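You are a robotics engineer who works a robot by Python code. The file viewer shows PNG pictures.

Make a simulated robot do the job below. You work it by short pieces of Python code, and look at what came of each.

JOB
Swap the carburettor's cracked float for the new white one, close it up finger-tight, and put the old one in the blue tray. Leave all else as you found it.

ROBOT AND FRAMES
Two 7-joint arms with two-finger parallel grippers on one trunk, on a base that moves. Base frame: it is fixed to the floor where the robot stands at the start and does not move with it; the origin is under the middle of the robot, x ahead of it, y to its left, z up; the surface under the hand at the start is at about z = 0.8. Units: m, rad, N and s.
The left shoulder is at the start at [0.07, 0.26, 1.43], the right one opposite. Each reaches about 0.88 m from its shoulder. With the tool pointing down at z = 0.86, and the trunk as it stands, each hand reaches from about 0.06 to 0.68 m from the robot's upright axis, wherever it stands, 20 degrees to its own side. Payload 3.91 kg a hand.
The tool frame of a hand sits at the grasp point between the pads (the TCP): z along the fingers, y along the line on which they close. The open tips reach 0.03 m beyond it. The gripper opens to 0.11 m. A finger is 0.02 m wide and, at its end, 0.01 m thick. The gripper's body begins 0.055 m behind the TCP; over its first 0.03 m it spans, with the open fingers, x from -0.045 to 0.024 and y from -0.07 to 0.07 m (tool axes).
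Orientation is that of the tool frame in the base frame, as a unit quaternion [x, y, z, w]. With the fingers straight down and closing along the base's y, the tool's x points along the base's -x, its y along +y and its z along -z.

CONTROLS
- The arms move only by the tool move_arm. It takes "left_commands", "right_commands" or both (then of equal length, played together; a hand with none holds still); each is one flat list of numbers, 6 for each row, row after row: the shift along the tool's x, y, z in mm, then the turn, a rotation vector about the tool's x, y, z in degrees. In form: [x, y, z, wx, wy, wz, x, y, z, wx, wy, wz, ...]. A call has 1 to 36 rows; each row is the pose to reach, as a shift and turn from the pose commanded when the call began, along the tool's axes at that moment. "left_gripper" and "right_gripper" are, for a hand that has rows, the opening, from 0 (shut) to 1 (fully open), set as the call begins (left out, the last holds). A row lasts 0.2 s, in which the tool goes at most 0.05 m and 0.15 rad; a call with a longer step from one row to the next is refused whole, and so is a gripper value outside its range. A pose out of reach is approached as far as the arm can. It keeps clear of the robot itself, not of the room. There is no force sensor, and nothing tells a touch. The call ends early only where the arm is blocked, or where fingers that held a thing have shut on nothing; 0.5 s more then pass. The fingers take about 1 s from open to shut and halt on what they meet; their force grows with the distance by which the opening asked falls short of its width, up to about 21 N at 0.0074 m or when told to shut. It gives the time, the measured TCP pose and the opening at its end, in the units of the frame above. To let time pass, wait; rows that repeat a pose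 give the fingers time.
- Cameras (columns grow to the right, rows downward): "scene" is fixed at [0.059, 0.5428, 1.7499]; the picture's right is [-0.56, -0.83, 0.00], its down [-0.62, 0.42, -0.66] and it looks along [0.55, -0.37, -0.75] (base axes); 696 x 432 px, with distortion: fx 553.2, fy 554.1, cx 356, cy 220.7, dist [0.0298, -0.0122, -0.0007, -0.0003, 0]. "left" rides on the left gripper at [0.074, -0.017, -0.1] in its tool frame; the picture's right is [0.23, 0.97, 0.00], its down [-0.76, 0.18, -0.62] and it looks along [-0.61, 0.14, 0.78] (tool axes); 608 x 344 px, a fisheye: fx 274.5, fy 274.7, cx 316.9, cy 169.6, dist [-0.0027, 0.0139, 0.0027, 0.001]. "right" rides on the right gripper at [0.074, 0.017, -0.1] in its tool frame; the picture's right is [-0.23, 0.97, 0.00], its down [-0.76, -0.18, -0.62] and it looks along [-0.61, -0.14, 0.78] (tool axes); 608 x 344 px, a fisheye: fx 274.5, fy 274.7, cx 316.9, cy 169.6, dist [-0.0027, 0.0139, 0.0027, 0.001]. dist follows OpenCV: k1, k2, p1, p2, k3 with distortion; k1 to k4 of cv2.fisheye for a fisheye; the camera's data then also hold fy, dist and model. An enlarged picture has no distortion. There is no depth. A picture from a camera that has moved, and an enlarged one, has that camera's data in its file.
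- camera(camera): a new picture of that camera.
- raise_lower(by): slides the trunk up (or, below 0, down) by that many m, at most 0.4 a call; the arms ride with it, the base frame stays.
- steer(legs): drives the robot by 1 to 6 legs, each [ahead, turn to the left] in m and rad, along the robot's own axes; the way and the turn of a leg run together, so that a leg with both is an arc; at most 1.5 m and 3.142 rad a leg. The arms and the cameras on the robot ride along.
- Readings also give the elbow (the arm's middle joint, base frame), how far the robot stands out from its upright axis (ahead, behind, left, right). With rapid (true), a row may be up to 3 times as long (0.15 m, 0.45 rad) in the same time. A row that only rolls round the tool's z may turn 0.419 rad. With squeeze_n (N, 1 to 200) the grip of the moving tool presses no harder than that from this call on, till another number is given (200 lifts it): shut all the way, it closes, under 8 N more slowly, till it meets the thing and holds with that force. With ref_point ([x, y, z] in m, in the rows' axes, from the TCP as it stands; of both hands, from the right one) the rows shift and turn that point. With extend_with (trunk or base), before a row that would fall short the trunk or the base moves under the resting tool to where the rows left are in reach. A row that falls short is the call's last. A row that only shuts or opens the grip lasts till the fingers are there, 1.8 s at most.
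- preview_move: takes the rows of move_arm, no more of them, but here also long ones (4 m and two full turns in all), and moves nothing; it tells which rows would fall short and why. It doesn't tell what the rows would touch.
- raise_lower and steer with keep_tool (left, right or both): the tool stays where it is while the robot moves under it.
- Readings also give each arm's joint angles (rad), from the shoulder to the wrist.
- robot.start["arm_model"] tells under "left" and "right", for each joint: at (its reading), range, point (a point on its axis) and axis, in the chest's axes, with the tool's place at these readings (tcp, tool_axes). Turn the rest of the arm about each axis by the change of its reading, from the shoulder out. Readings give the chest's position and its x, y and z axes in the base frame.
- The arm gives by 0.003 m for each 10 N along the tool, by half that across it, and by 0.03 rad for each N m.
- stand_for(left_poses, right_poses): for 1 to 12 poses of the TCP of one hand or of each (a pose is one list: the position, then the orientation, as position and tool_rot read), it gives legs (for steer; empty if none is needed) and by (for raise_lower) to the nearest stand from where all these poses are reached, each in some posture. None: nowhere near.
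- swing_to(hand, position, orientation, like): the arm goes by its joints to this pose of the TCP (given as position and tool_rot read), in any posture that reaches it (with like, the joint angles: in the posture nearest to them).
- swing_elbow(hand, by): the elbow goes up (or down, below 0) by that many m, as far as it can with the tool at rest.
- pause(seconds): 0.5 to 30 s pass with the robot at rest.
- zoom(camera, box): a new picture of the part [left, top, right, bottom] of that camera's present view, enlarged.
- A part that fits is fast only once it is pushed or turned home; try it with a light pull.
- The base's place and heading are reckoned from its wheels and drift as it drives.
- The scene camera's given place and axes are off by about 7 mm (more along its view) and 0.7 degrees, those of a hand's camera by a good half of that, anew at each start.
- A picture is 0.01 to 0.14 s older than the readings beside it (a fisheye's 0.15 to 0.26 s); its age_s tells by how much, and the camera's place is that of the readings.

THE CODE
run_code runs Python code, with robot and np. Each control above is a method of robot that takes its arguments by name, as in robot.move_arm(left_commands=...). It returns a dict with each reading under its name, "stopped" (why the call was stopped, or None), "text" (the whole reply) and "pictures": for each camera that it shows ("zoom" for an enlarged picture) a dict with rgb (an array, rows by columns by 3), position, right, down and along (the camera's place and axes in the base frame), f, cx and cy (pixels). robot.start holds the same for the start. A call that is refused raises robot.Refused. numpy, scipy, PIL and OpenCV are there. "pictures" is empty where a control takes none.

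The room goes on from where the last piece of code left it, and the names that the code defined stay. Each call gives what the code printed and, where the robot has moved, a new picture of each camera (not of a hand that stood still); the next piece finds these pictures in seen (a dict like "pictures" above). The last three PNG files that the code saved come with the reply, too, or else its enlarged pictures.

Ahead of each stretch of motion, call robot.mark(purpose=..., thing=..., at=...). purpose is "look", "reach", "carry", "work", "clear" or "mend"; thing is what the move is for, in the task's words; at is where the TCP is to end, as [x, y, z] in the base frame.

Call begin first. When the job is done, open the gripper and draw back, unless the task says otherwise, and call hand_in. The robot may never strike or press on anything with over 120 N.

Request:
begin()

```text
The code runs in /workdir/runs/start0.
time: 0.0
left_position: [0.6278, 0.0909, 1.0615]
left_tool_rot: [0.0, 1.0, 0.0, 0.0]
left_gripper_width: 0.1101
left_joint angles: [0.726, -0.199, -0.223, 1.176, 0.009, -1.925, 0.288]
left_elbow: [0.3368, 0.1822, 1.174]
right_position: [0.5152, -0.349, 1.0759]
right_tool_rot: [0.0, 1.0, 0.0, -0.001]
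right_gripper_width: 0.1098
right_joint angles: [1.367, 0.805, -1.546, 1.656, -1.459, -0.152, 2.412]
right_elbow: [0.3507, -0.5082, 1.3754]
trunk travel left (down, up): [-0.94, 0.0]
robot x, y, heading: [-0.0009, -0.0005, -0.002]
stands out: [0.674, 0.284, 0.327, 0.582]
chest position: [0.0006, -0.001, 1.4294]
chest axes: [[1.0, 0.0, -0.0002], [0.0, 1.0, 0.0002], [0.0002, -0.0002, 1.0]]
at 0 s; pictures: scene, right, left
```

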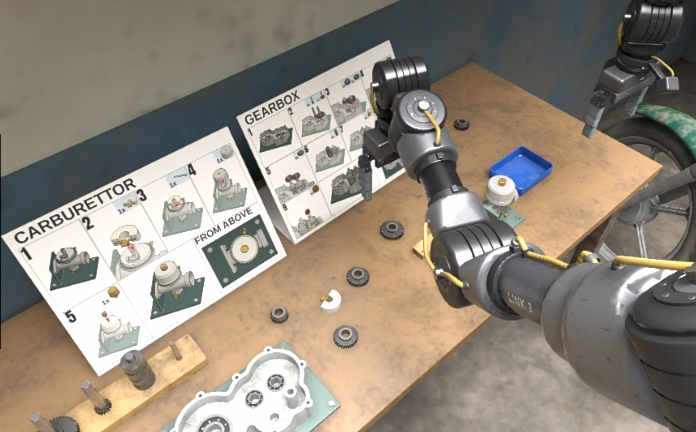

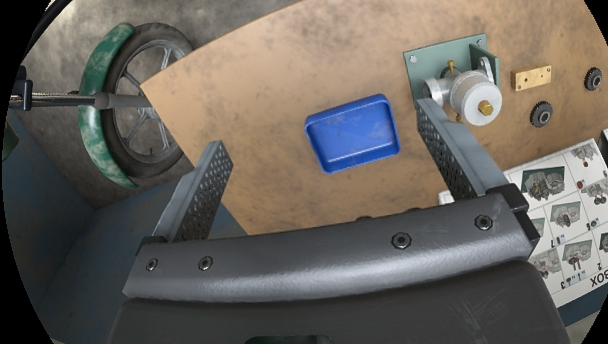

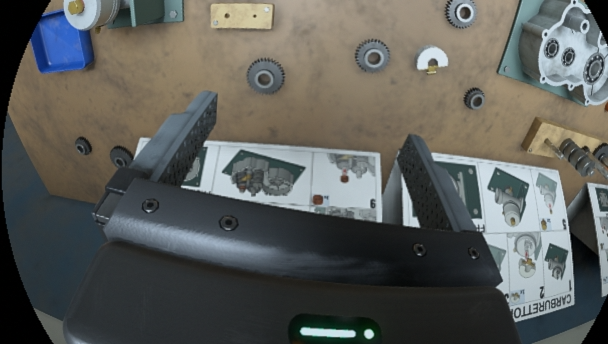

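```python
from PIL import Image
import cv2, json
print(robot.start.keys())
print(robot.start['arm_model'])
for k,v in robot.start['pictures'].items():
    print(k,{a:b for a,b in v.items() if a!='rgb'})
def zm(cam,box,name=None):
    r=robot.zoom(camera=cam,box=box)
    p=r['pictures']['zoom']
    if name: Image.fromarray(p['rgb']).save(name)
    return p
p=zm('scene',[0,120,300,380],'a.png')
print({a:b for a,b in p.items() if a!='rgb'},p['rgb'].shape)
p=zm('scene',[80,180,180,290],'b.png')
p=zm('right',[400,20,520,140],'c.png')
```

```text
dict_keys(['stopped', 'text', 'time', 'left_position', 'left_tool_rot', 'left_gripper_width', 'left_joint angles', 'left_elbow', 'right_position', 'right_tool_rot', 'right_gripper_width', 'right_joint angles', 'right_elbow', 'trunk travel left (down, up)', 'robot x, y, heading', 'stands out', 'chest position', 'chest axes', 'pictures', 'arm_model'])
{'left': {'at': [0.72641, -0.19809, -0.2227, 1.17618, 0.00942, -1.92423, 0.28815], 'range': [[-1.15192, 2.96706], [-0.40143, 2.56563], [-2.56563, 2.56563], [0.03491, 2.51327], [-1.46608, 1.46608], [-2.00713, 2.00713], [-3.00197, 3.00197]], 'point': [[0.0697, 0.188, 0.0001], [0.0697, 0.2604, 0.0], [0.1437, 0.238, -0.0831], [0.3379, 0.1791, -0.2561], [0.5563, 0.1121, -0.2048], [0.626, 0.0915, -0.178], [0.626, 0.0914, -0.233]], 'axis': [[0.0, -1.0, 0.0002], [0.7474, 0.0001, 0.6643], [-0.6513, 0.197, 0.7328], [-0.2927, -0.9562, -0.0031], [-0.3321, 0.0986, 0.9381], [-0.2842, -0.9588, 0.0002], [-0.0002, 0.0003, 1.0]], 'slides': [False, False, False, False, False, False, False], 'tcp': [0.6261, 0.0914, -0.368], 'tool_axes': [[-1.0, 0.0, -0.0002], [0.0, 1.0, -0.0003], [0.0002, -0.0003, -1.0]]}, 'right': {'at': [1.36642, 0.8046, -1.54584, 1.65562, -1.45979, -0.15097, 2.41152], 'range': [[-1.15192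, 2.96706], [-0.40143, 2.56563], [-2.56563, 2.56563], [0.03491, 2.51327], [-1.46608, 1.46608], [-2.00713, 2.00713], [-3.00197, 3.00197]], 'point': [[0.0697, -0.1875, 0.0001], [0.0697, -0.2599, 0.0001], [0.1468, -0.3417, -0.0158], [0.3487, -0.5111, -0.0568], [0.5225, -0.3571, -0.0868], [0.5138, -0.3493, -0.1635], [0.5138, -0.3493, -0.2185]], 'axis': [[0.0, -1.0, 0.0002], [-0.2027, -0.0002, -0.9792], [0.679, -0.7206, -0.1404], [0.1851, -0.0171, 0.9826], [0.7367, -0.6593, -0.1502], [0.6669, 0.7452, 0.0001], [0.0002, 0.0, -1.0]], 'slides': [False, False, False, False, False, False, False], 'tcp': [0.5138, -0.3493, -0.3535], 'tool_axes': [[-1.0, -0.0001, -0.0002], [-0.0001, 1.0, 0.0], [0.0002, 0.0, -1.0]]}}
scene {'position': array([0.059 , 0.5428, 1.7499]), 'right': array([-0.5601, -0.8284,  0.    ]), 'down': array([-0.6195,  0.4189, -0.6639]), 'along': array([ 0.55  , -0.3719, -0.7478]), 'f': 553.2, 'cx': 356.0, 'cy': 220.7, 'fy': 554.1, 'dist': array([ 0.0298, -0.0122, -0.0007, -0.0003,  0.    ]), 'model': 'radial', 'age_s': 0.063}
right {'position': array([ 0.4385, -0.332 ,  1.1777]), 'right': array([ 2.272e-01,  9.739e-01, -2.000e-04]), 'down': array([ 0.7623, -0.1776,  0.6223]), 'along': array([ 0.6061, -0.1415, -0.7827]), 'f': 274.5, 'cx': 316.9, 'cy': 169.6, 'fy': 274.7, 'dist': array([-0.0027,  0.0139,  0.0027,  0.001 ]), 'model': 'fisheye', 'age_s': 0.218}
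left {'position': array([0.553 , 0.0734, 1.1615]), 'right': array([-2.265e-01,  9.740e-01,  8.000e-04]), 'down': array([0.7619, 0.1766, 0.6232]), 'along': array([ 0.6069,  0.1418, -0.7821]), 'f': 274.5, 'cx': 316.9, 'cy': 169.6, 'fy': 274.7, 'dist': array([-0.0027,  0.0139,  0.0027,  0.001 ]), 'model': 'fisheye', 'age_s': 0.244}
{'position': array([0.059 , 0.5428, 1.7499]), 'right': array([-0.5601, -0.8284,  0.    ]), 'down': array([-0.6195,  0.4189, -0.6639]), 'along': array([ 0.55  , -0.3719, -0.7478]), 'f': 927.1, 'cx': 589.8, 'cy': 168.1, 'age_s': 0.063} (434, 696, 3)
at 0 s; pictures: a.png, b.png, c.png
```

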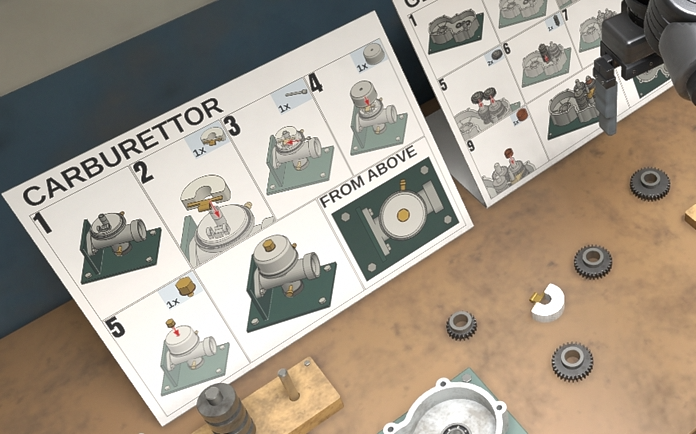

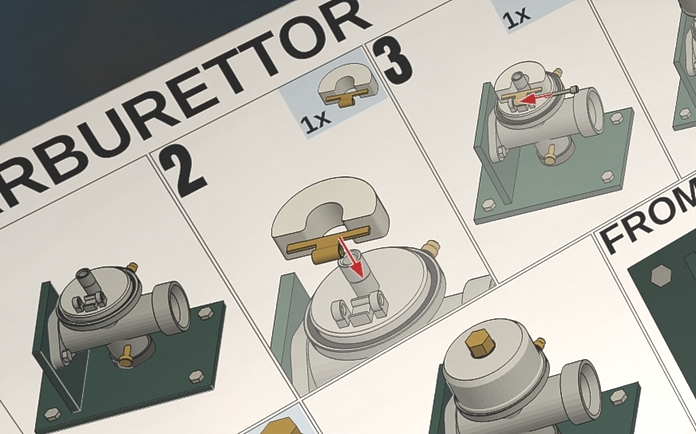

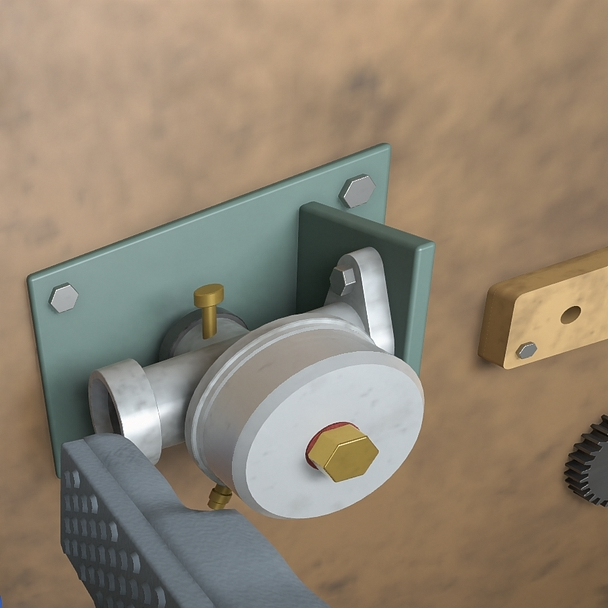

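```python
p=zm('scene',[140,160,220,245],'a.png')
p=zm('scene',[100,215,170,285],'b.png')
p=zm('scene',[60,270,160,370],'c.png')
```

```text
at 0 s; pictures: a.png, b.png, c.png
```

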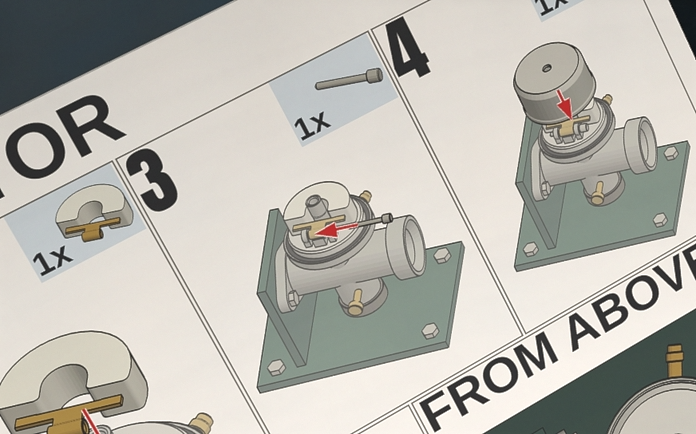

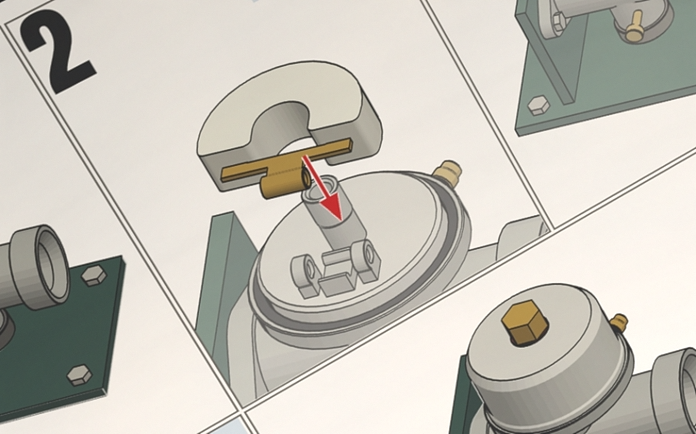

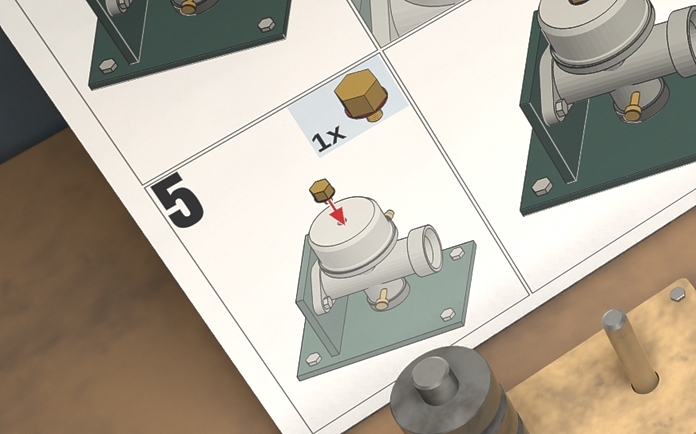

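```python
p=zm('scene',[305,280,355,320],'a.png')
p=zm('left',[400,30,465,90],'b.png')
p=zm('left',[195,0,290,55],'c.png')
```

```text
at 0 s; pictures: a.png, b.png, c.png
```

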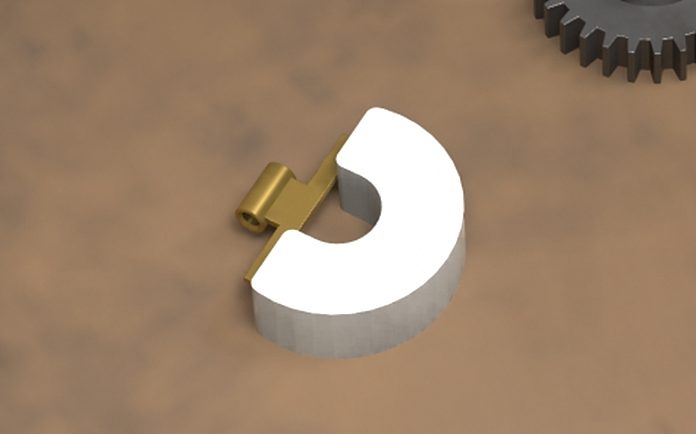

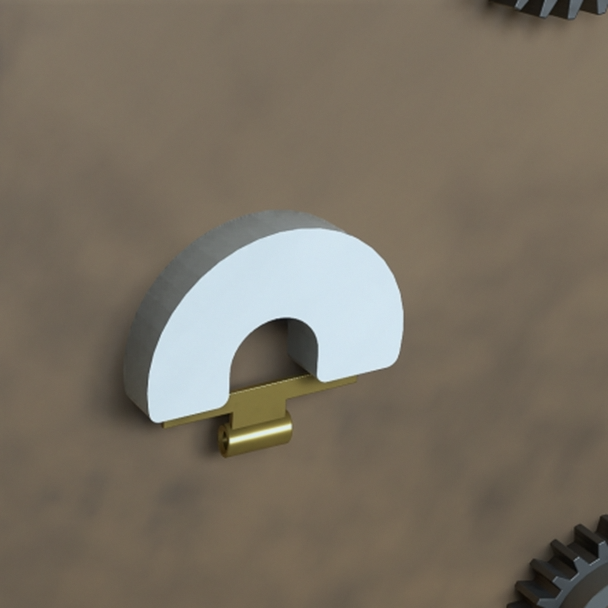

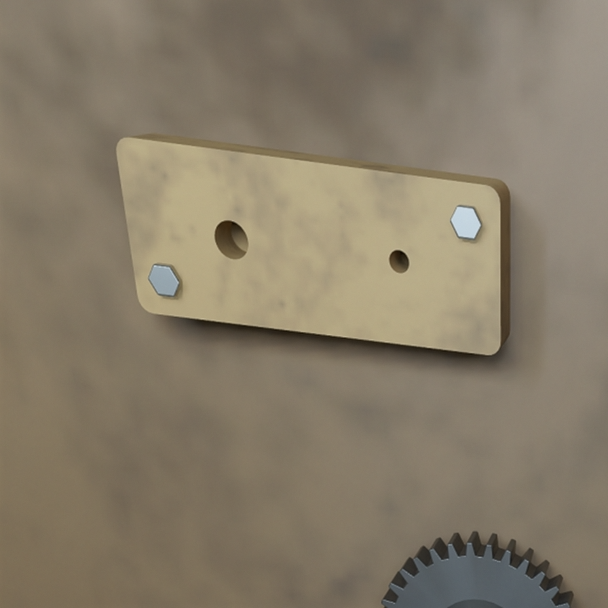

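```python
from scipy.spatial.transform import Rotation as Rot
from scipy.optimize import least_squares
np.set_printoptions(precision=4,suppress=True,linewidth=160)
def ray(p,u,v):
    fy=p.get('fy',p['f'])
    if 'dist' in p and p.get('model')=='fisheye':
        K=np.array([[p['f'],0,p['cx']],[0,fy,p['cy']],[0,0,1.]])
        x,y=cv2.fisheye.undistortPoints(np.array([[[u,v]]],float),K,np.array(p['dist'],float)).ravel()
    elif 'dist' in p:
        K=np.array([[p['f'],0,p['cx']],[0,fy,p['cy']],[0,0,1.]])
        x,y=cv2.undistortPoints(np.array([[[u,v]]],float),K,np.array(p['dist'],float)).ravel()
    else:
        x,y=(u-p['cx'])/p['f'],(v-p['cy'])/fy
    d=x*np.array(p['right'])+y*np.array(p['down'])+np.array(p['along'])
    return np.array(p['position'],float),d/np.linalg.norm(d)
def onz(p,u,v,z):
    o,d=ray(p,u,v); return o+d*(z-o[2])/d[2]
def tri(*rs):
    A=np.zeros((3,3));b=np.zeros(3)
    for o,d in rs:
        M=np.eye(3)-np.outer(d,d);A+=M;b+=M@o
    x=np.linalg.solve(A,b)
    return x,[round(1000*np.linalg.norm(np.cross(x-o,d)),2) for o,d in rs]
def proj(p,X):
    X=np.atleast_2d(X)-np.array(p['position'])
    c=np.stack([X@np.array(p['right']),X@np.array(p['down']),X@np.array(p['along'])],1)
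    fy=p.get('fy',p['f'])
    K=np.array([[p['f'],0,p['cx']],[0,fy,p['cy']],[0,0,1.]])
    if 'dist' in p and p.get('model')=='fisheye':
        return cv2.fisheye.projectPoints(c[None],np.zeros(3),np.zeros(3),K,np.array(p['dist'],float))[0].reshape(-1,2)
    if 'dist' in p:
        return cv2.projectPoints(c,np.zeros(3),np.zeros(3),K,np.array(p['dist'],float))[0].reshape(-1,2)
    return np.stack([c[:,0]/c[:,2]*p['f']+p['cx'],c[:,1]/c[:,2]*fy+p['cy']],1)
S0=robot.start['pictures']
Z={}
Z['s_carb']=zm('scene',[470,165,540,235],'a.png')
Z['r_carb']=zm('right',[440,60,515,135],'b.png')
Z['l_carb']=zm('left',[50,0,130,60],'c.png')
for k in Z: print(k,{a:b for a,b in Z[k].items() if a!='rgb'})
```

```text
s_carb {'position': array([0.059 , 0.5428, 1.7499]), 'right': array([-0.5601, -0.8284,  0.    ]), 'down': array([-0.6195,  0.4189, -0.6639]), 'along': array([ 0.55  , -0.3719, -0.7478]), 'f': 3443.4, 'cx': -577.6, 'cy': 345.2, 'age_s': 0.063}
r_carb {'position': array([ 0.4385, -0.332 ,  1.1777]), 'right': array([ 0.2272,  0.9739, -0.0002]), 'down': array([ 0.7623, -0.1776,  0.6223]), 'along': array([ 0.6061, -0.1415, -0.7827]), 'f': 1338.3, 'cx': -647.7, 'cy': 741.7, 'age_s': 0.218}
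l_carb {'position': array([0.553 , 0.0734, 1.1615]), 'right': array([-0.2265,  0.974 ,  0.0008]), 'down': array([0.7619, 0.1766, 0.6232]), 'along': array([ 0.6069,  0.1418, -0.7821]), 'f': 371.1, 'cx': 795.6, 'cy': 795.6, 'age_s': 0.244}
at 0 s; pictures: a.png, b.png, c.png
```

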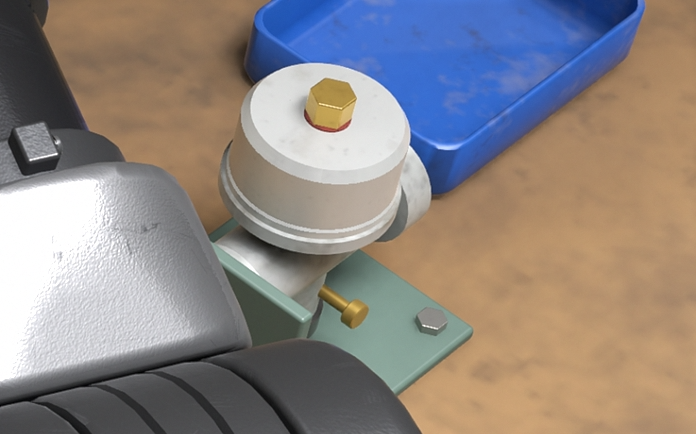

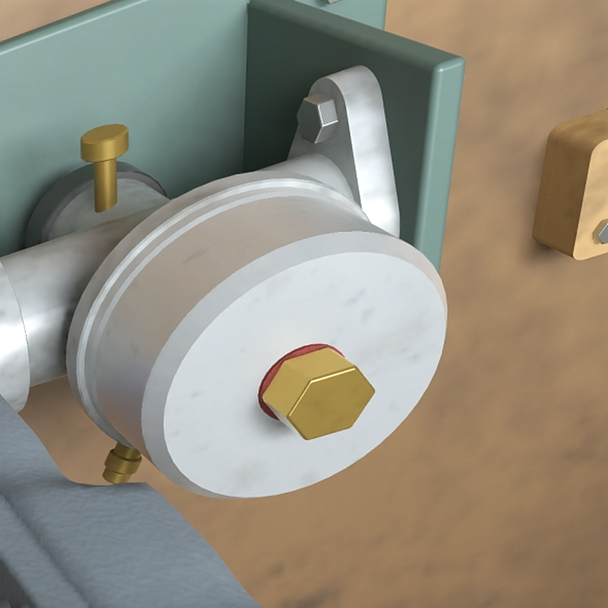

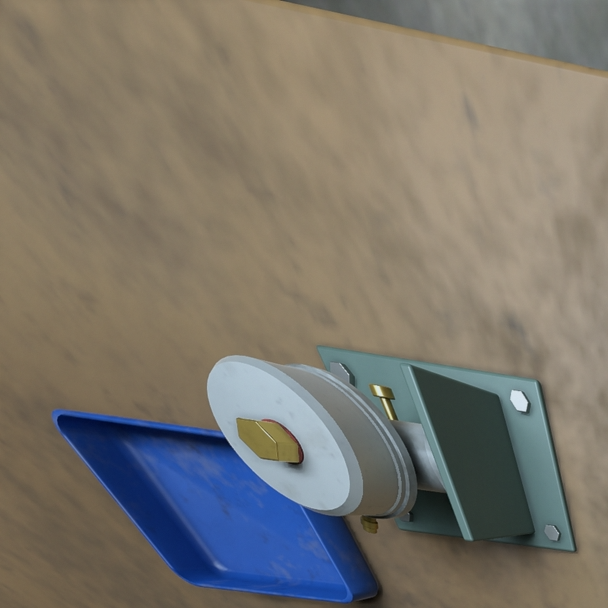

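```python
print('bolt top',tri(ray(Z['s_carb'],332,93),ray(Z['r_carb'],331,403),ray(Z['l_carb'],257,439)))
print('bolt top RL',tri(ray(Z['r_carb'],331,403),ray(Z['l_carb'],257,439)))
print('bolt top SR',tri(ray(Z['s_carb'],332,93),ray(Z['r_carb'],331,403)))
Z['r_blk']=zm('right',[500,50,565,105],'a.png')
Z['l_blk']=zm('left',[195,0,290,55])
Z['l_fl']=zm('left',[400,30,465,90])
Z['s_fl']=zm('scene',[305,280,355,320])
Z['r_carb2']=zm('right',[400,20,520,140])
Z['r_tray']=zm('right',[290,80,420,190],'b.png')
Z['s_tray']=zm('scene',[440,100,600,240],'c.png')
```

```text
bolt top (array([ 0.585 , -0.1748,  0.9332]), [np.float64(8.28), np.float64(3.8), np.float64(7.29)])
bolt top RL (array([ 0.589 , -0.1697,  0.9297]), [np.float64(2.0), np.float64(2.0)])
bolt top SR (array([ 0.5807, -0.178 ,  0.9406]), [np.float64(3.25), np.float64(3.25)])
at 0 s; pictures: a.png, b.png, c.png
```

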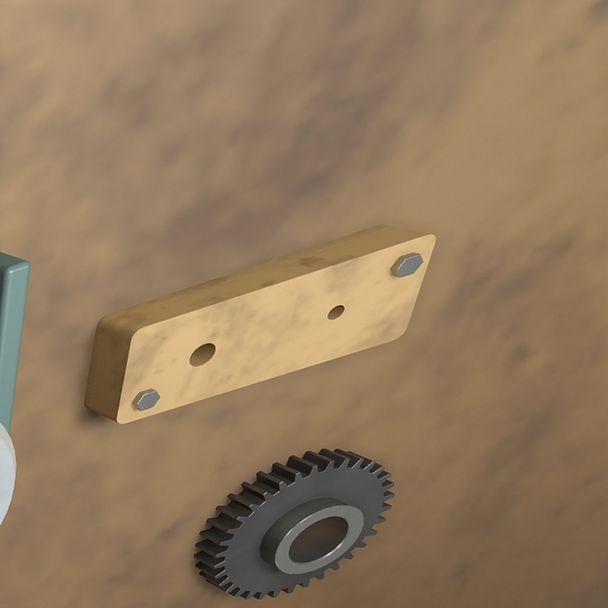

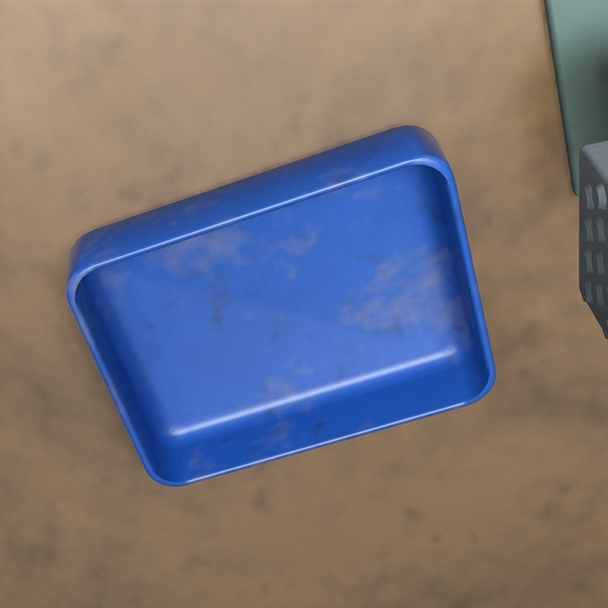

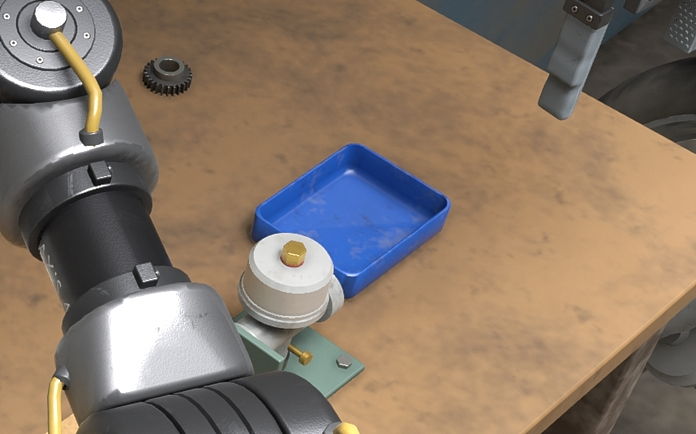

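```python
print('big hole',tri(ray(Z['r_blk'],202.5,354.5),ray(Z['l_blk'],231.5,239.5)))
print('small hole',tri(ray(Z['r_blk'],336,312),ray(Z['l_blk'],399,261.5)))
print('scr1',tri(ray(Z['r_blk'],148,401),ray(Z['l_blk'],163,280)))
print('scr2',tri(ray(Z['r_blk'],409,265),ray(Z['l_blk'],466,221)))
print('plate bolt',tri(ray(Z['r_carb2'],359,191),ray(Z['l_carb'],519,401)))
print('plate bolt2',tri(ray(Z['r_carb2'],64,299),ray(Z['l_carb'],339,373),ray(Z['s_carb'],432,318)))
print('float',tri(ray(Z['s_fl'],374,108),ray(Z['l_fl'],152,421)),tri(ray(Z['s_fl'],253,285),ray(Z['l_fl'],396,365)))
for uv in [(152,421),(396,365),(300,229),(225,440),(292,428)]: print(onz(Z['l_fl'],*uv,0.82))
for uv in [(72,290),(440,160),(494,385),(160,485)]: print(onz(Z['r_tray'],*uv,0.825))
for uv in [(30,275),(388,144),(58,478)]: print(onz(Z['r_carb2'],*uv,0.806))
for uv in [(317,346),(538,381),(576,551)]: print(onz(Z['l_carb'],*uv,0.806))
# hex vertices
H=np.array([onz(Z['r_carb'],*uv,0.931) for uv in [(310,381),(355,367),(375,391),(351,427),(306,440),(288,417)]])
print(H); c=H.mean(0); print(c,np.degrees(np.arctan2(H[:,1]-c[1],H[:,0]-c[0])),np.linalg.norm(H-c,axis=1))
B=np.array([onz(Z['r_carb'],*uv,0.917) for uv in [(163,423),(215,320),(300,264),(400,258),(446,315),(400,415),(320,478),(240,498)]])
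print(B)
```

```text
big hole (array([ 0.6099, -0.0257,  0.8216]), [np.float64(1.2), np.float64(1.2)])
small hole (array([0.6054, 0.0092, 0.8223]), [np.float64(0.79), np.float64(0.79)])
scr1 (array([ 0.6206, -0.0394,  0.8238]), [np.float64(1.47), np.float64(1.47)])
scr2 (array([0.5947, 0.0226, 0.8244]), [np.float64(0.69), np.float64(0.69)])
plate bolt (array([ 0.5459, -0.1133,  0.8127]), [np.float64(1.22), np.float64(1.22)])
plate bolt2 (array([ 0.5553, -0.2259,  0.8163]), [np.float64(5.06), np.float64(6.74), np.float64(9.35)])
float (array([0.6187, 0.2258, 0.8203]), [np.float64(3.93), np.float64(3.93)]) (array([0.5994, 0.2646, 0.8192]), [np.float64(4.38), np.float64(4.38)])
[0.6223 0.2282 0.82  ]
[0.6031 0.2669 0.82  ]
[0.5867 0.238  0.82  ]
[0.6224 0.2432 0.82  ]
[0.6176 0.2542 0.82  ]
[ 0.6325 -0.3944  0.825 ]
[ 0.6136 -0.2699  0.825 ]
[ 0.7046 -0.2565  0.825 ]
[ 0.7228 -0.383   0.825 ]
[ 0.5511 -0.2343  0.806 ]
[ 0.5348 -0.1023  0.806 ]
[ 0.6462 -0.2227  0.806 ]
[ 0.5474 -0.2336  0.806 ]
[ 0.5321 -0.1025  0.806 ]
[ 0.6241 -0.0907  0.806 ]
[[ 0.5847 -0.1754  0.931 ]
 [ 0.5836 -0.1676  0.931 ]
 [ 0.5898 -0.1627  0.931 ]
 [ 0.5968 -0.1655  0.931 ]
 [ 0.5978 -0.1736  0.931 ]
 [ 0.5917 -0.1781  0.931 ]]
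[ 0.5907 -0.1705  0.931 ] [-140.8397  157.7771   97.1404   39.1246  -23.9937  -82.5907] [0.0078 0.0077 0.0079 0.0079 0.0078 0.0077]
[[ 0.5959 -0.1946  0.917 ]
 [ 0.5749 -0.1876  0.917 ]
 [ 0.5669 -0.1734  0.917 ]
 [ 0.57   -0.1548  0.917 ]
 [ 0.5843 -0.1431  0.917 ]
 [ 0.6052 -0.1467  0.917 ]
 [ 0.6171 -0.1599  0.917 ]
 [ 0.6183 -0.1758  0.917 ]]
at 0 s; pictures: none, as the robot has not moved
```

```python
for uv in [(283,0),(608,68)]: print('edge L',onz(Z['l_carb'],*uv,0.80))
for uv in [(360,430),(490,320),(661,172),(474,63)]: print('edge S',onz(S0['scene'],*uv,0.80))
for uv in [(141,84),(300,2)]: print('edge R',onz(S0['right'],*uv,0.80))
for n,uv in dict(g1=(266,75),g2=(372,55),g3=(462,12),g4=(474,98),g5=(83,146),g6=(121,157),cardA=(137,138),cardB=(380,152),cardC=(398,152),cardD=(559,176),gb=(498,72)).items(): print(n,onz(S0['left'],*uv,0.805))
print('card top',onz(S0['scene'],390,41,1.0),onz(S0['scene'],237,117,1.0),onz(S0['scene'],226,127,1.0),onz(S0['scene'],2,236,1.0), onz(S0['scene'],295,243,0.8),onz(S0['scene'],98,374,0.8))
print(tri(ray(S0['scene'],2,236),ray(S0['left'],575,304)))
p=zm('scene',[480,170,696,432],'a.png')
p=zm('scene',[330,280,560,432],'b.png')
p=zm('right',[130,120,260,260],'c.png')
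def Rdown(yaw):  # tool down, rotated by yaw (deg) about base z
    return Rot.from_euler('z',yaw,degrees=True)*Rot.from_quat([0,1,0,0])
def P(pos,R): return list(map(float,pos))+list(map(float,R.as_quat()))
r=robot.stand_for(left_poses=[P([0.589,-0.17,0.92],Rdown(7)),P([0.65,-0.31,0.85],Rdown(7)),P([0.605,0.245,0.835],Rdown(-154))],right_poses=[P([0.589,-0.17,0.95],Rdown(7)),P([0.61,-0.026,0.85],Rdown(7))])
print(r['text'])
r=robot.stand_for(left_poses=[P([0.589,-0.17,0.92],Rdown(7)),P([0.605,0.245,0.835],Rdown(-154))],right_poses=[P([0.589,-0.17,0.95],Rdown(7)),P([0.61,-0.026,0.85],Rdown(7)),P([0.65,-0.31,0.85],Rdown(7))])
print(r['text'])
```

```text
edge L [ 0.4313 -0.1965  0.8   ]
edge L [ 0.4137 -0.0523  0.8   ]
edge S [0.3567 0.3332 0.8   ]
edge S [ 0.392  -0.0022  0.8   ]
edge S [ 0.4684 -0.6433  0.8   ]
edge S [ 1.0885 -0.5888  0.8   ]
edge R [ 0.4917 -0.6398  0.8   ]
edge R [ 0.4562 -0.3587  0.8   ]
g1 [0.6854 0.0335 0.805 ]
g2 [0.6252 0.1651 0.805 ]
g3 [0.5256 0.2652 0.805 ]
g4 [0.6368 0.3428 0.805 ]
g5 [ 0.8771 -0.3369  0.805 ]
g6 [ 0.8846 -0.2358  0.805 ]
cardA [ 0.8319 -0.1869  0.805 ]
cardB [0.7714 0.2288 0.805 ]
cardC [0.7642 0.2584 0.805 ]
cardD [0.7214 0.6889 0.805 ]
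gb [0.5827 0.3634 0.805 ]
card top [ 1.0656 -0.2419  1.    ] [1.0034 0.2154 1.    ] [0.9856 0.2499 1.    ] [0.9278 0.7036 1.    ] [0.7787 0.2193 0.8   ] [0.7115 0.6721 0.8   ]
(array([0.8573, 0.6907, 1.0601]), [np.float64(0.6), np.float64(0.6)])
legs: None
by: None
legs: [[0.0, -0.197], [0.3824, 0.0], [0.0, 0.197]]
by: 0.0
at 0 s; pictures: scene, a.png, b.png, c.png
```

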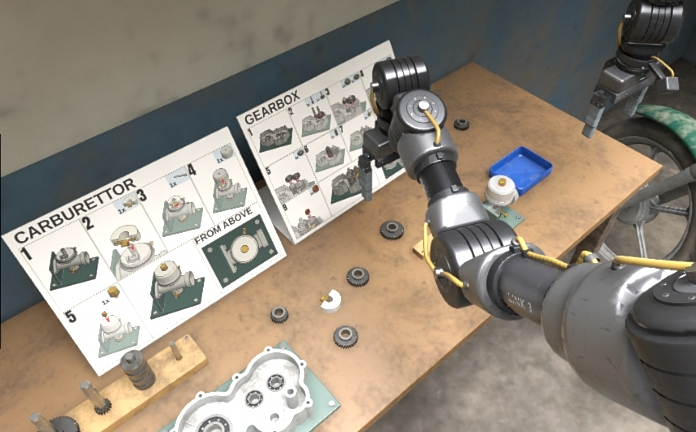

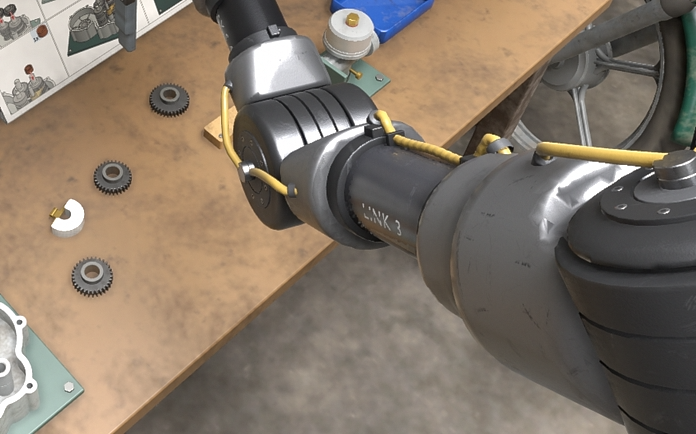

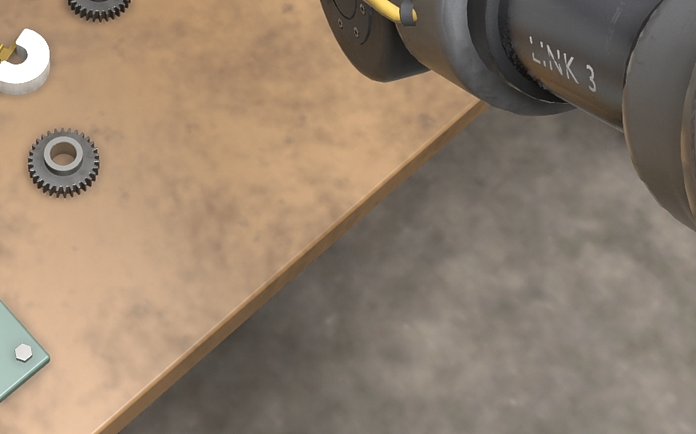

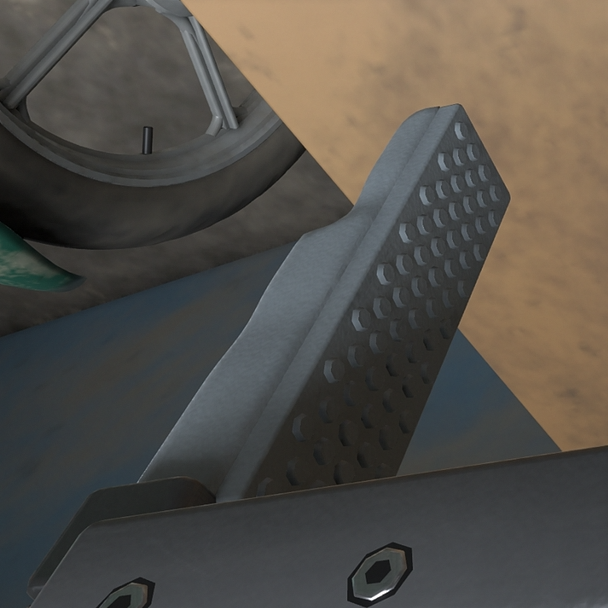

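```python
AM=robot.start['arm_model']
def fk(hand,q,full=False):
    m=AM[hand]; R=np.eye(3); t=np.zeros(3); pts=[]; axs=[]
    for i in range(7):
        p=np.array(m['point'][i]); a=np.array(m['axis'][i]); a=a/np.linalg.norm(a)
        pts.append(R@p+t); axs.append(R@a)
        Ri=cv2.Rodrigues(a*(q[i]-m['at'][i]))[0]
        t=R@(p-Ri@p)+t; R=R@Ri
    tcp=R@np.array(m['tcp'])+t; RT=R@np.array(m['tool_axes']).T
    return (tcp,RT,np.array(pts),np.array(axs)) if full else (tcp,RT)
def ik(hand,pos,R,q0,stand=(0,0,0,1.43),w=1e-3,margin=0.03):
    Rb=Rot.from_euler('z',stand[2]).as_matrix()
    pc=Rb.T@(np.array(pos)-np.array([stand[0],stand[1],stand[3]])); Rc=Rb.T@R.as_matrix()
    rg=np.array(AM[hand]['range']); lo=rg[:,0]+margin; hi=rg[:,1]-margin
    q0=np.clip(q0,lo+1e-4,hi-1e-4)
    def f(q):
        t,RT=fk(hand,q); return np.r_[t-pc,0.3*Rot.from_matrix(RT@Rc.T).as_rotvec(),w*(q-q0)]
    def J(q):
        t,RT,pts,axs=fk(hand,q,True); return np.vstack([np.cross(axs,t-pts).T,0.3*axs.T,w*np.eye(7)])
    s=least_squares(f,q0,jac=J,bounds=(lo,hi),max_nfev=100)
    return s.x,np.linalg.norm(s.fun[:6])
qL=np.array(robot.start['left_joint angles']); qR=np.array(robot.start['right_joint angles'])
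print(fk('left',qL),fk('right',qR))
def Rt(yaw,tilt): # tilt about the tool y axis
    return Rdown(yaw)*Rot.from_euler('y',tilt,degrees=True)
print(Rt(0,-30).as_matrix())
for stand in [(0,0,0,1.43),(0,0,0,1.25),(0.12,0,0,1.43),(0.12,0,0,1.28),(0.16,0,0,1.3),(0.15,-0.02,-0.25,1.3)]:
    print(stand)
    for n,h,pos,R in [('Rbolt','right',[0.589,-0.17,0.95],Rdown(7)),('Rblk','right',[0.61,-0.026,0.85],Rdown(7)),('Rtray','right',[0.66,-0.32,0.84],Rdown(7)),('Rnew','right',[0.605,0.245,0.835],Rdown(-154)),
        ('Lcarb','left',[0.589,-0.17,0.92],Rdown(7)),('Ltray','left',[0.65,-0.305,0.84],Rdown(7)),('Ltray-t','left',[0.65,-0.305,0.84],Rt(-45,-30)),('Lnew','left',[0.605,0.245,0.835],Rdown(-154))]:
        q,e=ik(h,pos,R,qL if h=='left' else qR,stand); print('  ',n,q.round(2),round(e*1000,1))
```

```text
(array([ 0.6257,  0.0908, -0.3682]), array([[-1.    ,  0.0014, -0.001 ],
       [ 0.0014,  1.    , -0.0004],
       [ 0.001 , -0.0004, -1.    ]])) (array([ 0.5142, -0.3494, -0.3533]), array([[-1.    ,  0.0005,  0.002 ],
       [ 0.0005,  1.    , -0.0002],
       [-0.002 , -0.0002, -1.    ]]))
[[-0.866  0.     0.5  ]
 [ 0.     1.     0.   ]
 [-0.5    0.    -0.866]]
(0, 0, 0, 1.43)
   Rbolt [ 1.24  0.21 -1.72  0.96 -1.2  -0.14  2.19] 0.0
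   Rblk [ 1.09 -0.33 -2.54  0.28 -0.75  0.49  2.53] 31.2
   Rtray [ 1.08  0.1  -2.54  0.24 -0.58  0.64  2.23] 32.7
   Rnew [ 0.44 -0.37 -0.59  0.89  0.23 -1.21  2.97] 197.1
   Lcarb [ 0.81 -0.37 -0.66  0.55 -0.68 -1.16  1.51] 77.1
   Ltray [ 0.77 -0.37 -0.92  0.55 -0.53 -0.87  1.59] 214.5
   Ltray-t [ 0.8  -0.37 -1.29  0.5  -0.31 -0.45  0.89] 150.4
   Lnew [ 0.79  0.11 -0.37  0.4  -0.68 -1.03 -1.88] 0.0
(0, 0, 0, 1.25)
   Rbolt [ 1.58  0.31 -1.71  1.33 -1.44  0.04  2.47] 0.0
   Rblk [ 1.4  -0.17 -1.84  0.64 -1.29  0.09  2.3 ] 0.0
   Rtray [ 1.43  0.29 -2.01  0.65 -1.16  0.29  1.9 ] 0.0
   Rnew [ 0.6  -0.37 -0.84  1.19  0.57 -1.71  2.97] 165.9
   Lcarb [ 0.77 -0.37 -0.84  1.2   0.75 -1.98  0.3 ] 92.5
   Ltray [ 1.06 -0.37 -1.02  0.62 -1.01 -0.78  2.14] 183.2
   Ltray-t [ 1.04 -0.37 -1.23  0.67 -0.61 -0.59  1.16] 95.7
   Lnew [ 0.67 -0.12  0.4   1.2  -0.99 -1.98 -1.98] 0.0
(0.12, 0, 0, 1.43)
   Rbolt [ 1.14  0.41 -1.65  1.58 -1.32 -0.4   2.58] 0.0
   Rblk [ 1.01 -0.07 -1.77  0.86 -1.08 -0.32  2.35] 0.0
   Rtray [ 1.05  0.46 -1.8   0.93 -0.93 -0.11  1.94] 0.0
   Rnew [ 0.27 -0.37 -0.82  1.08  0.48 -1.34  2.97] 152.3
   Lcarb [ 0.71 -0.37 -0.83  0.74 -1.03 -1.22  2.  ] 38.1
   Ltray [ 0.66 -0.37 -1.03  0.69 -0.59 -0.95  1.76] 164.0
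   Ltray-t [ 0.69 -0.37 -1.38  0.65 -0.27 -0.58  0.94] 94.6
   Lnew [ 0.49  0.31 -0.5   1.1  -1.29 -1.07 -1.09] 0.0
(0.12, 0, 0, 1.28)
   Rbolt [ 1.5   0.45 -1.7   1.9  -1.44 -0.11  2.9 ] 0.0
   Rblk [ 1.24  0.05 -1.63  1.34 -1.42 -0.3   2.73] 0.0
   Rtray [ 1.26  0.65 -1.64  1.4  -1.27 -0.2   2.17] 0.0
   Rnew [ 0.48 -0.37 -1.05  1.29  0.78 -1.78  2.97] 121.1
   Lcarb [ 0.58 -0.37 -0.99  1.36  0.66 -1.98  0.53] 46.9
   Ltray [ 1.05 -0.37 -1.32  0.8  -1.13 -0.61  2.56] 145.4
   Ltray-t [ 0.87 -0.37 -1.28  0.88 -0.59 -0.8   1.2 ] 55.0
   Lnew [ 0.24 -0.01 -0.03  1.76 -0.   -1.98 -2.65] 8.5
(0.16, 0, 0, 1.3)
   Rbolt [ 1.43  0.47 -1.7   2.01 -1.44 -0.18  2.97] 7.3
   Rblk [ 1.18  0.07 -1.65  1.47 -1.43 -0.37  2.84] 0.0
   Rtray [ 1.19  0.71 -1.63  1.54 -1.24 -0.27  2.24] 0.0
   Rnew [ 0.42 -0.37 -1.1   1.3   0.83 -1.76  2.97] 110.2
   Lcarb [ 0.52 -0.37 -1.04  1.39  0.63 -1.98  0.61] 33.1
   Ltray [ 0.95 -0.37 -1.29  0.85 -1.12 -0.71  2.54] 136.9
   Ltray-t [ 0.78 -0.37 -1.3   0.94 -0.52 -0.87  1.15] 46.5
   Lnew [ 0.13 -0.01 -0.03  1.85 -0.02 -1.98 -2.64] 1.8
(0.15, -0.02, -0.25, 1.3)
   Rbolt [ 1.45  0.1  -1.71  1.67 -1.44 -0.13  2.77] 0.0
   Rblk [ 1.21 -0.32 -1.73  1.01 -1.35 -0.27  2.52] 0.0
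   Rtray [ 1.27  0.27 -1.72  1.15 -1.24 -0.17  2.08] 0.0
   Rnew [ 0.27 -0.37 -1.25  1.4   0.66 -1.6   2.97] 188.8
   Lcarb [ 0.4  -0.28 -0.59  1.55 -0.   -1.98  1.02] 28.9
   Ltray [ 0.89 -0.37 -0.68  0.58 -1.04 -1.19  2.11] 48.7
   Ltray-t [ 0.5  -0.32 -0.78  1.11  0.05 -1.18  0.27] 0.0
   Lnew [-0.01 -0.01  0.35  2.   -0.01 -1.98 -2.78] 7.0
at 0 s; pictures: none, as the robot has not moved
```

```python
import time
def Rpin(tilt,flip=False):
    # tool z leans from straight down toward +v by tilt; closing along u
    u=np.array([np.cos(np.radians(7)),np.sin(np.radians(7)),0]); v=np.array([-u[1],u[0],0]); 
    z=-np.cos(np.radians(tilt))*np.array([0,0,1.])+np.sin(np.radians(tilt))*v
    y=u*(1 if not flip else -1); x=np.cross(y,z)
    return Rot.from_matrix(np.stack([x,y,z],1))
print(Rpin(45).as_matrix())
def arc(s,th): return (s*np.sin(th)/th, s*(1-np.cos(th))/th, th)
seedsL=[qL,np.array([1.2,0.3,-1.6,1.3,-1.2,-0.3,1.0]),np.array([0.8,0,-0.8,1.0,-0.8,-1.0,0])]
def best(h,pos,Rs,stand):
    b=(None,9)
    for R in Rs:
        for s in seedsL:
            q,e=ik(h,pos,R,s,stand,margin=0.08)
            if e<b[1]: b=(q,e)
            if e<3e-4: return b
    return b
t0=time.time()
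for st in [(0.15,-0.03,-0.4),(0.15,-0.04,-0.5),(0.2,-0.05,-0.5),(0.2,-0.04,-0.4),(0.16,-0.1,-0.4),(0.18,-0.12,-0.35),(0.15,-0.09,-0.55),(0.18,-0.085,-0.45),(0.2,-0.2,-0.2)]:
  for hz in (1.43,1.35):
    stand=st+(hz,); out=[]
    for n,h,pos,Rs in [('Lbolt','left',[0.589,-0.17,0.99],[Rdown(7)]),('Lcarb','left',[0.589,-0.17,0.92],[Rdown(7)]),('Ltray','left',[0.66,-0.315,0.84],[Rdown(-40)]),('Lnew','left',[0.605,0.245,0.835],[Rdown(-154)]),('Lnewup','left',[0.605,0.245,0.95],[Rdown(-154)]),('Lblk','left',[0.61,-0.026,0.97],[Rdown(-60)]),
       ('R0','right',[0.57,-0.2,0.93],[Rpin(0)]),('R0f','right',[0.57,-0.2,0.93],[Rpin(0,True)]),('R45','right',[0.57,-0.22,0.92],[Rpin(45)]),('R80','right',[0.57,-0.23,0.9],[Rpin(80)])]:
        q,e=best(h,pos,Rs,stand); out.append(f'{n}:{e*1000:.0f}')
    print(stand,' '.join(out))
print(time.time()-t0)
```

```text
[[-0.0862  0.9925 -0.0862]
 [ 0.7018  0.1219  0.7018]
 [ 0.7071  0.     -0.7071]]
(0.15, -0.03, -0.4, 1.43) Lbolt:16 Lcarb:0 Ltray:39 Lnew:0 Lnewup:0 Lblk:0 R0:0 R0f:0 R45:12 R80:9
(0.15, -0.03, -0.4, 1.35) Lbolt:72 Lcarb:23 Ltray:15 Lnew:0 Lnewup:0 Lblk:0 R0:23 R0f:0 R45:57 R80:0
(0.15, -0.04, -0.5, 1.43) Lbolt:25 Lcarb:0 Ltray:7 Lnew:0 Lnewup:0 Lblk:0 R0:0 R0f:0 R45:0 R80:23
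(0.15, -0.04, -0.5, 1.35) Lbolt:81 Lcarb:32 Ltray:0 Lnew:0 Lnewup:0 Lblk:0 R0:13 R0f:0 R45:41 R80:0
(0.2, -0.05, -0.5, 1.43) Lbolt:31 Lcarb:0 Ltray:0 Lnew:0 Lnewup:0 Lblk:0 R0:0 R0f:0 R45:21 R80:0
(0.2, -0.05, -0.5, 1.35) Lbolt:87 Lcarb:38 Ltray:0 Lnew:0 Lnewup:0 Lblk:0 R0:30 R0f:0 R45:74 R80:0
(0.2, -0.04, -0.4, 1.43) Lbolt:25 Lcarb:0 Ltray:19 Lnew:0 Lnewup:0 Lblk:0 R0:0 R0f:0 R45:32 R80:0
(0.2, -0.04, -0.4, 1.35) Lbolt:82 Lcarb:32 Ltray:2 Lnew:0 Lnewup:0 Lblk:0 R0:37 R0f:0 R45:86 R80:0
(0.16, -0.1, -0.4, 1.43) Lbolt:29 Lcarb:0 Ltray:0 Lnew:0 Lnewup:0 Lblk:0 R0:0 R0f:0 R45:23 R80:0
(0.16, -0.1, -0.4, 1.35) Lbolt:86 Lcarb:37 Ltray:0 Lnew:0 Lnewup:0 Lblk:0 R0:20 R0f:0 R45:70 R80:0
(0.18, -0.12, -0.35, 1.43) Lbolt:32 Lcarb:0 Ltray:0 Lnew:0 Lnewup:0 Lblk:0 R0:0 R0f:0 R45:31 R80:0
(0.18, -0.12, -0.35, 1.35) Lbolt:88 Lcarb:39 Ltray:0 Lnew:0 Lnewup:0 Lblk:0 R0:27 R0f:0 R45:89 R80:3
(0.15, -0.09, -0.55, 1.43) Lbolt:33 Lcarb:0 Ltray:0 Lnew:0 Lnewup:0 Lblk:0 R0:14 R0f:8 R45:0 R80:28
(0.15, -0.09, -0.55, 1.35) Lbolt:89 Lcarb:40 Ltray:0 Lnew:0 Lnewup:0 Lblk:0 R0:12 R0f:7 R45:35 R80:8
(0.18, -0.085, -0.45, 1.43) Lbolt:32 Lcarb:0 Ltray:0 Lnew:0 Lnewup:0 Lblk:0 R0:0 R0f:0 R45:19 R80:0
(0.18, -0.085, -0.45, 1.35) Lbolt:88 Lcarb:39 Ltray:0 Lnew:0 Lnewup:0 Lblk:0 R0:24 R0f:0 R45:73 R80:0
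(0.2, -0.2, -0.2, 1.43) Lbolt:34 Lcarb:0 Ltray:0 Lnew:0 Lnewup:0 Lblk:0 R0:0 R0f:0 R45:40 R80:0
(0.2, -0.2, -0.2, 1.35) Lbolt:90 Lcarb:42 Ltray:0 Lnew:0 Lnewup:0 Lblk:0 R0:31 R0f:0 R45:60 R80:0
3.2626421451568604
at 0 s; pictures: none, as the robot has not moved
```

```python
for st in [(0.15,-0.04,-0.5),(0.18,-0.045,-0.5),(0.16,-0.1,-0.4),(0.14,-0.1,-0.45),(0.14,-0.16,-0.3)]:
    stand=st+(1.43,); print(stand)
    for n,h,pos,Rs in [('Lbolt','left',[0.589,-0.17,1.0],[Rdown(-120)]),('Lcarb7','left',[0.589,-0.17,0.93],[Rdown(7)]),('Lcarb7up','left',[0.589,-0.17,0.97],[Rdown(7)]),('Lcarb187','left',[0.589,-0.17,0.97],[Rdown(187)]),('Ltray','left',[0.66,-0.315,0.84],[Rdown(-100)]),('Lnew','left',[0.605,0.245,0.835],[Rdown(-154)]),('Lnew2','left',[0.605,0.245,0.835],[Rdown(26)]),('Lblk','left',[0.61,-0.026,0.97],[Rdown(-100)]),
       ('Rbolt','right',[0.589,-0.17,1.0],[Rdown(100)]),('R0','right',[0.57,-0.2,0.93],[Rpin(0)]),('R0f','right',[0.57,-0.2,0.93],[Rpin(0,True)]),('R30f','right',[0.57,-0.22,0.92],[Rpin(30,True)]),('R45','right',[0.57,-0.22,0.92],[Rpin(45)]),('R80','right',[0.57,-0.23,0.9],[Rpin(80)])]:
        q,e=best(h,pos,Rs,stand); print('   ',n,q.round(2),f'{e*1000:.0f}')
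```

```text
(0.15, -0.04, -0.5, 1.43)
    Lbolt [ 1.27  0.25 -1.72  1.69 -1.39 -0.32  1.41] 0
    Lcarb7 [ 0.21 -0.03 -0.52  1.64  0.27 -1.85  0.88] 0
    Lcarb7up [ 0.2  -0.08 -0.4   1.74 -0.   -1.93  1.03] 10
    Lcarb187 [ 1.24  0.24 -1.79  1.63 -1.3  -0.34  0.43] 0
    Ltray [ 0.8  -0.32 -0.39  0.24 -0.14 -1.08 -0.62] 7
    Lnew [ 0.02 -0.04  1.15  1.6  -1.39 -1.61 -1.95] 0
    Lnew2 [-0.11 -0.11  0.78  1.74  0.11 -1.59  0.05] 0
    Lblk [ 1.13  0.63 -1.68  1.95 -1.35 -0.47  1.61] 0
    Rbolt [ 0.44 -0.32 -0.83  1.36  0.38 -1.91 -1.73] 0
    R0 [ 0.37 -0.27 -0.83  1.27  0.61 -1.75  1.21] 0
    R0f [ 0.36 -0.32 -0.43  1.24 -0.77 -1.75 -0.91] 0
    R30f [ 1.09  0.02 -1.73  1.03 -1.    0.17  0.35] 0
    R45 [ 0.66 -0.29  0.46  0.46 -1.39 -1.5   2.24] 0
    R80 [ 0.74 -0.27  1.    0.18  0.   -1.75  0.75] 23
(0.18, -0.045, -0.5, 1.43)
    Lbolt [ 1.27  0.22 -1.76  1.79 -1.39 -0.34  1.54] 0
    Lcarb7 [ 0.16 -0.01 -0.58  1.72  0.26 -1.87  0.95] 0
    Lcarb7up [ 0.14 -0.07 -0.46  1.81 -0.   -1.93  1.08] 15
    Lcarb187 [ 1.22  0.22 -1.79  1.72 -1.33 -0.38  0.54] 0
    Ltray [ 0.68 -0.28 -0.48  0.49 -0.28 -1.2  -0.45] 0
    Lnew [-0.24  0.98 -0.41  1.74 -0.96 -0.68 -0.61] 0
    Lnew2 [-0.15 -0.16  0.83  1.8   0.11 -1.58  0.  ] 0
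    Lblk [ 1.12  0.61 -1.72  2.04 -1.37 -0.51  1.73] 0
    Rbolt [ 1.26 -0.24 -1.75  1.29 -1.39 -0.26  0.86] 0
    R0 [ 0.32 -0.21 -0.89  1.41  0.58 -1.8   1.29] 0
    R0f [ 0.26 -0.32 -0.4   1.36 -0.84 -1.81 -0.89] 0
    R30f [ 1.05  0.1  -1.69  1.2  -1.    0.06  0.4 ] 0
    R45 [ 0.61 -0.32  0.57  0.51 -1.39 -1.61  2.18] 19
    R80 [ 0.71 -0.26  0.99  0.18  0.   -1.77  0.72] 5
(0.16, -0.1, -0.4, 1.43)
    Lbolt [ 1.27  0.27 -1.75  1.8  -1.39 -0.34  1.41] 0
    Lcarb7 [ 0.15 -0.01 -0.52  1.73  0.21 -1.87  0.83] 0
    Lcarb7up [ 0.13 -0.06 -0.42  1.82 -0.   -1.93  0.94] 15
    Lcarb187 [ 1.23  0.26 -1.8   1.73 -1.31 -0.37  0.42] 0
    Ltray [ 0.65 -0.25 -0.5   0.57 -0.35 -1.23 -0.48] 0
    Lnew [ 0.04  0.04  1.11  1.52 -1.39 -1.59 -2.02] 0
    Lnew2 [-0.06 -0.06  0.83  1.67  0.05 -1.59 -0.02] 0
    Lblk [ 1.13  0.66 -1.69  1.99 -1.34 -0.48  1.51] 0
    Rbolt [ 1.25 -0.28 -1.74  1.21 -1.39 -0.26  0.92] 0
    R0 [ 0.34 -0.24 -0.93  1.34  0.66 -1.78  1.34] 0
    R0f [ 0.28 -0.32 -0.48  1.33 -0.73 -1.78 -0.82] 0
    R30f [ 1.03  0.09 -1.66  1.23 -0.97 -0.01  0.5 ] 0
    R45 [ 0.57 -0.32  0.44  0.57 -1.39 -1.45  2.3 ] 23
    R80 [ 0.71 -0.32  1.    0.26  0.37 -1.75  0.41] 0
(0.14, -0.1, -0.45, 1.43)
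    Lbolt [ 1.26  0.35 -1.72  1.8  -1.39 -0.34  1.37] 0
    Lcarb7 [ 0.15  0.   -0.44  1.73  0.22 -1.87  0.8 ] 0
    Lcarb7up [ 0.14 -0.05 -0.33  1.82 -0.   -1.93  0.91] 15
    Lcarb187 [ 1.24  0.33 -1.79  1.73 -1.29 -0.37  0.39] 0
    Ltray [ 0.66 -0.21 -0.44  0.57 -0.36 -1.23 -0.49] 0
    Lnew [ 0.04  0.09  1.14  1.48 -1.39 -1.57 -1.99] 0
    Lnew2 [-0.03 -0.04  0.89  1.64  0.05 -1.59 -0.04] 0
    Lblk [ 1.12  0.74 -1.68  1.97 -1.31 -0.46  1.47] 0
    Rbolt [ 1.22 -0.32 -1.68  1.09 -1.39 -0.29  0.77] 13
    R0 [ 0.35 -0.32 -0.82  1.24  0.34 -1.72  1.52] 0
    R0f [ 0.34 -0.32 -0.7   1.25 -0.09 -1.72 -1.29] 0
    R30f [ 1.06 -0.03 -1.71  1.05 -0.98  0.1   0.43] 0
    R45 [ 0.62 -0.32  0.29  0.52 -1.39 -1.34  2.36] 2
    R80 [ 0.72 -0.32  1.03  0.18  0.   -1.68  0.77] 15
(0.14, -0.16, -0.3, 1.43)
    Lbolt [ 1.26  0.32 -1.73  1.8  -1.39 -0.34  1.24] 0
    Lcarb7 [ 0.14 -0.01 -0.44  1.73  0.17 -1.87  0.7 ] 0
    Lcarb7up [ 0.14 -0.05 -0.36  1.82 -0.   -1.93  0.78] 15
    Lcarb187 [ 1.25  0.31 -1.81  1.73 -1.28 -0.36  0.26] 0
    Ltray [ 0.63 -0.23 -0.5   0.61 -0.41 -1.25 -0.53] 0
    Lnew [ 0.05  0.29  0.81  1.3  -1.39 -1.41 -1.84] 0
    Lnew2 [ 0.05  0.05  0.81  1.51 -0.02 -1.58 -0.04] 0
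    Lblk [ 1.14  0.71 -1.67  1.91 -1.3  -0.43  1.28] 0
    Rbolt [ 1.23 -0.32 -1.71  1.1  -1.39 -0.27  0.94] 6
    R0 [ 0.37 -0.31 -0.93  1.23  0.76 -1.74  1.36] 0
    R0f [ 0.32 -0.32 -0.6   1.28 -0.45 -1.74 -0.89] 0
    R30f [ 1.01  0.06 -1.64  1.22 -0.94 -0.06  0.59] 0
    R45 [ 0.52 -0.32  0.28  0.68 -1.39 -1.28  2.46] 19
    R80 [ 0.74 -0.32  1.11  0.18  0.58 -1.61  0.23] 0
at 0 s; pictures: none, as the robot has not moved
```

```python
Z['r_moto']=zm('right',[0,0,200,200],'a.png')
Z['s_moto']=zm('scene',[560,80,696,290],'b.png')
Image.fromarray(S0['right']['rgb']).resize((1216,688),Image.LANCZOS).save('c.png')
for uv in [(22,88),(10,100),(60,100),(90,100),(150,100),(20,70)]: print(uv,ray(S0['right'],*uv)[1])
```

```text
(22, 88) [-0.0937 -0.8556 -0.509 ]
(10, 100) [-0.0851 -0.8805 -0.4663]
(60, 100) [ 0.0062 -0.8124 -0.583 ]
(90, 100) [ 0.0626 -0.7579 -0.6494]
(150, 100) [ 0.1723 -0.6197 -0.7657]
(20, 70) [-0.1423 -0.8401 -0.5235]
at 0 s; pictures: a.png, b.png, c.png
```

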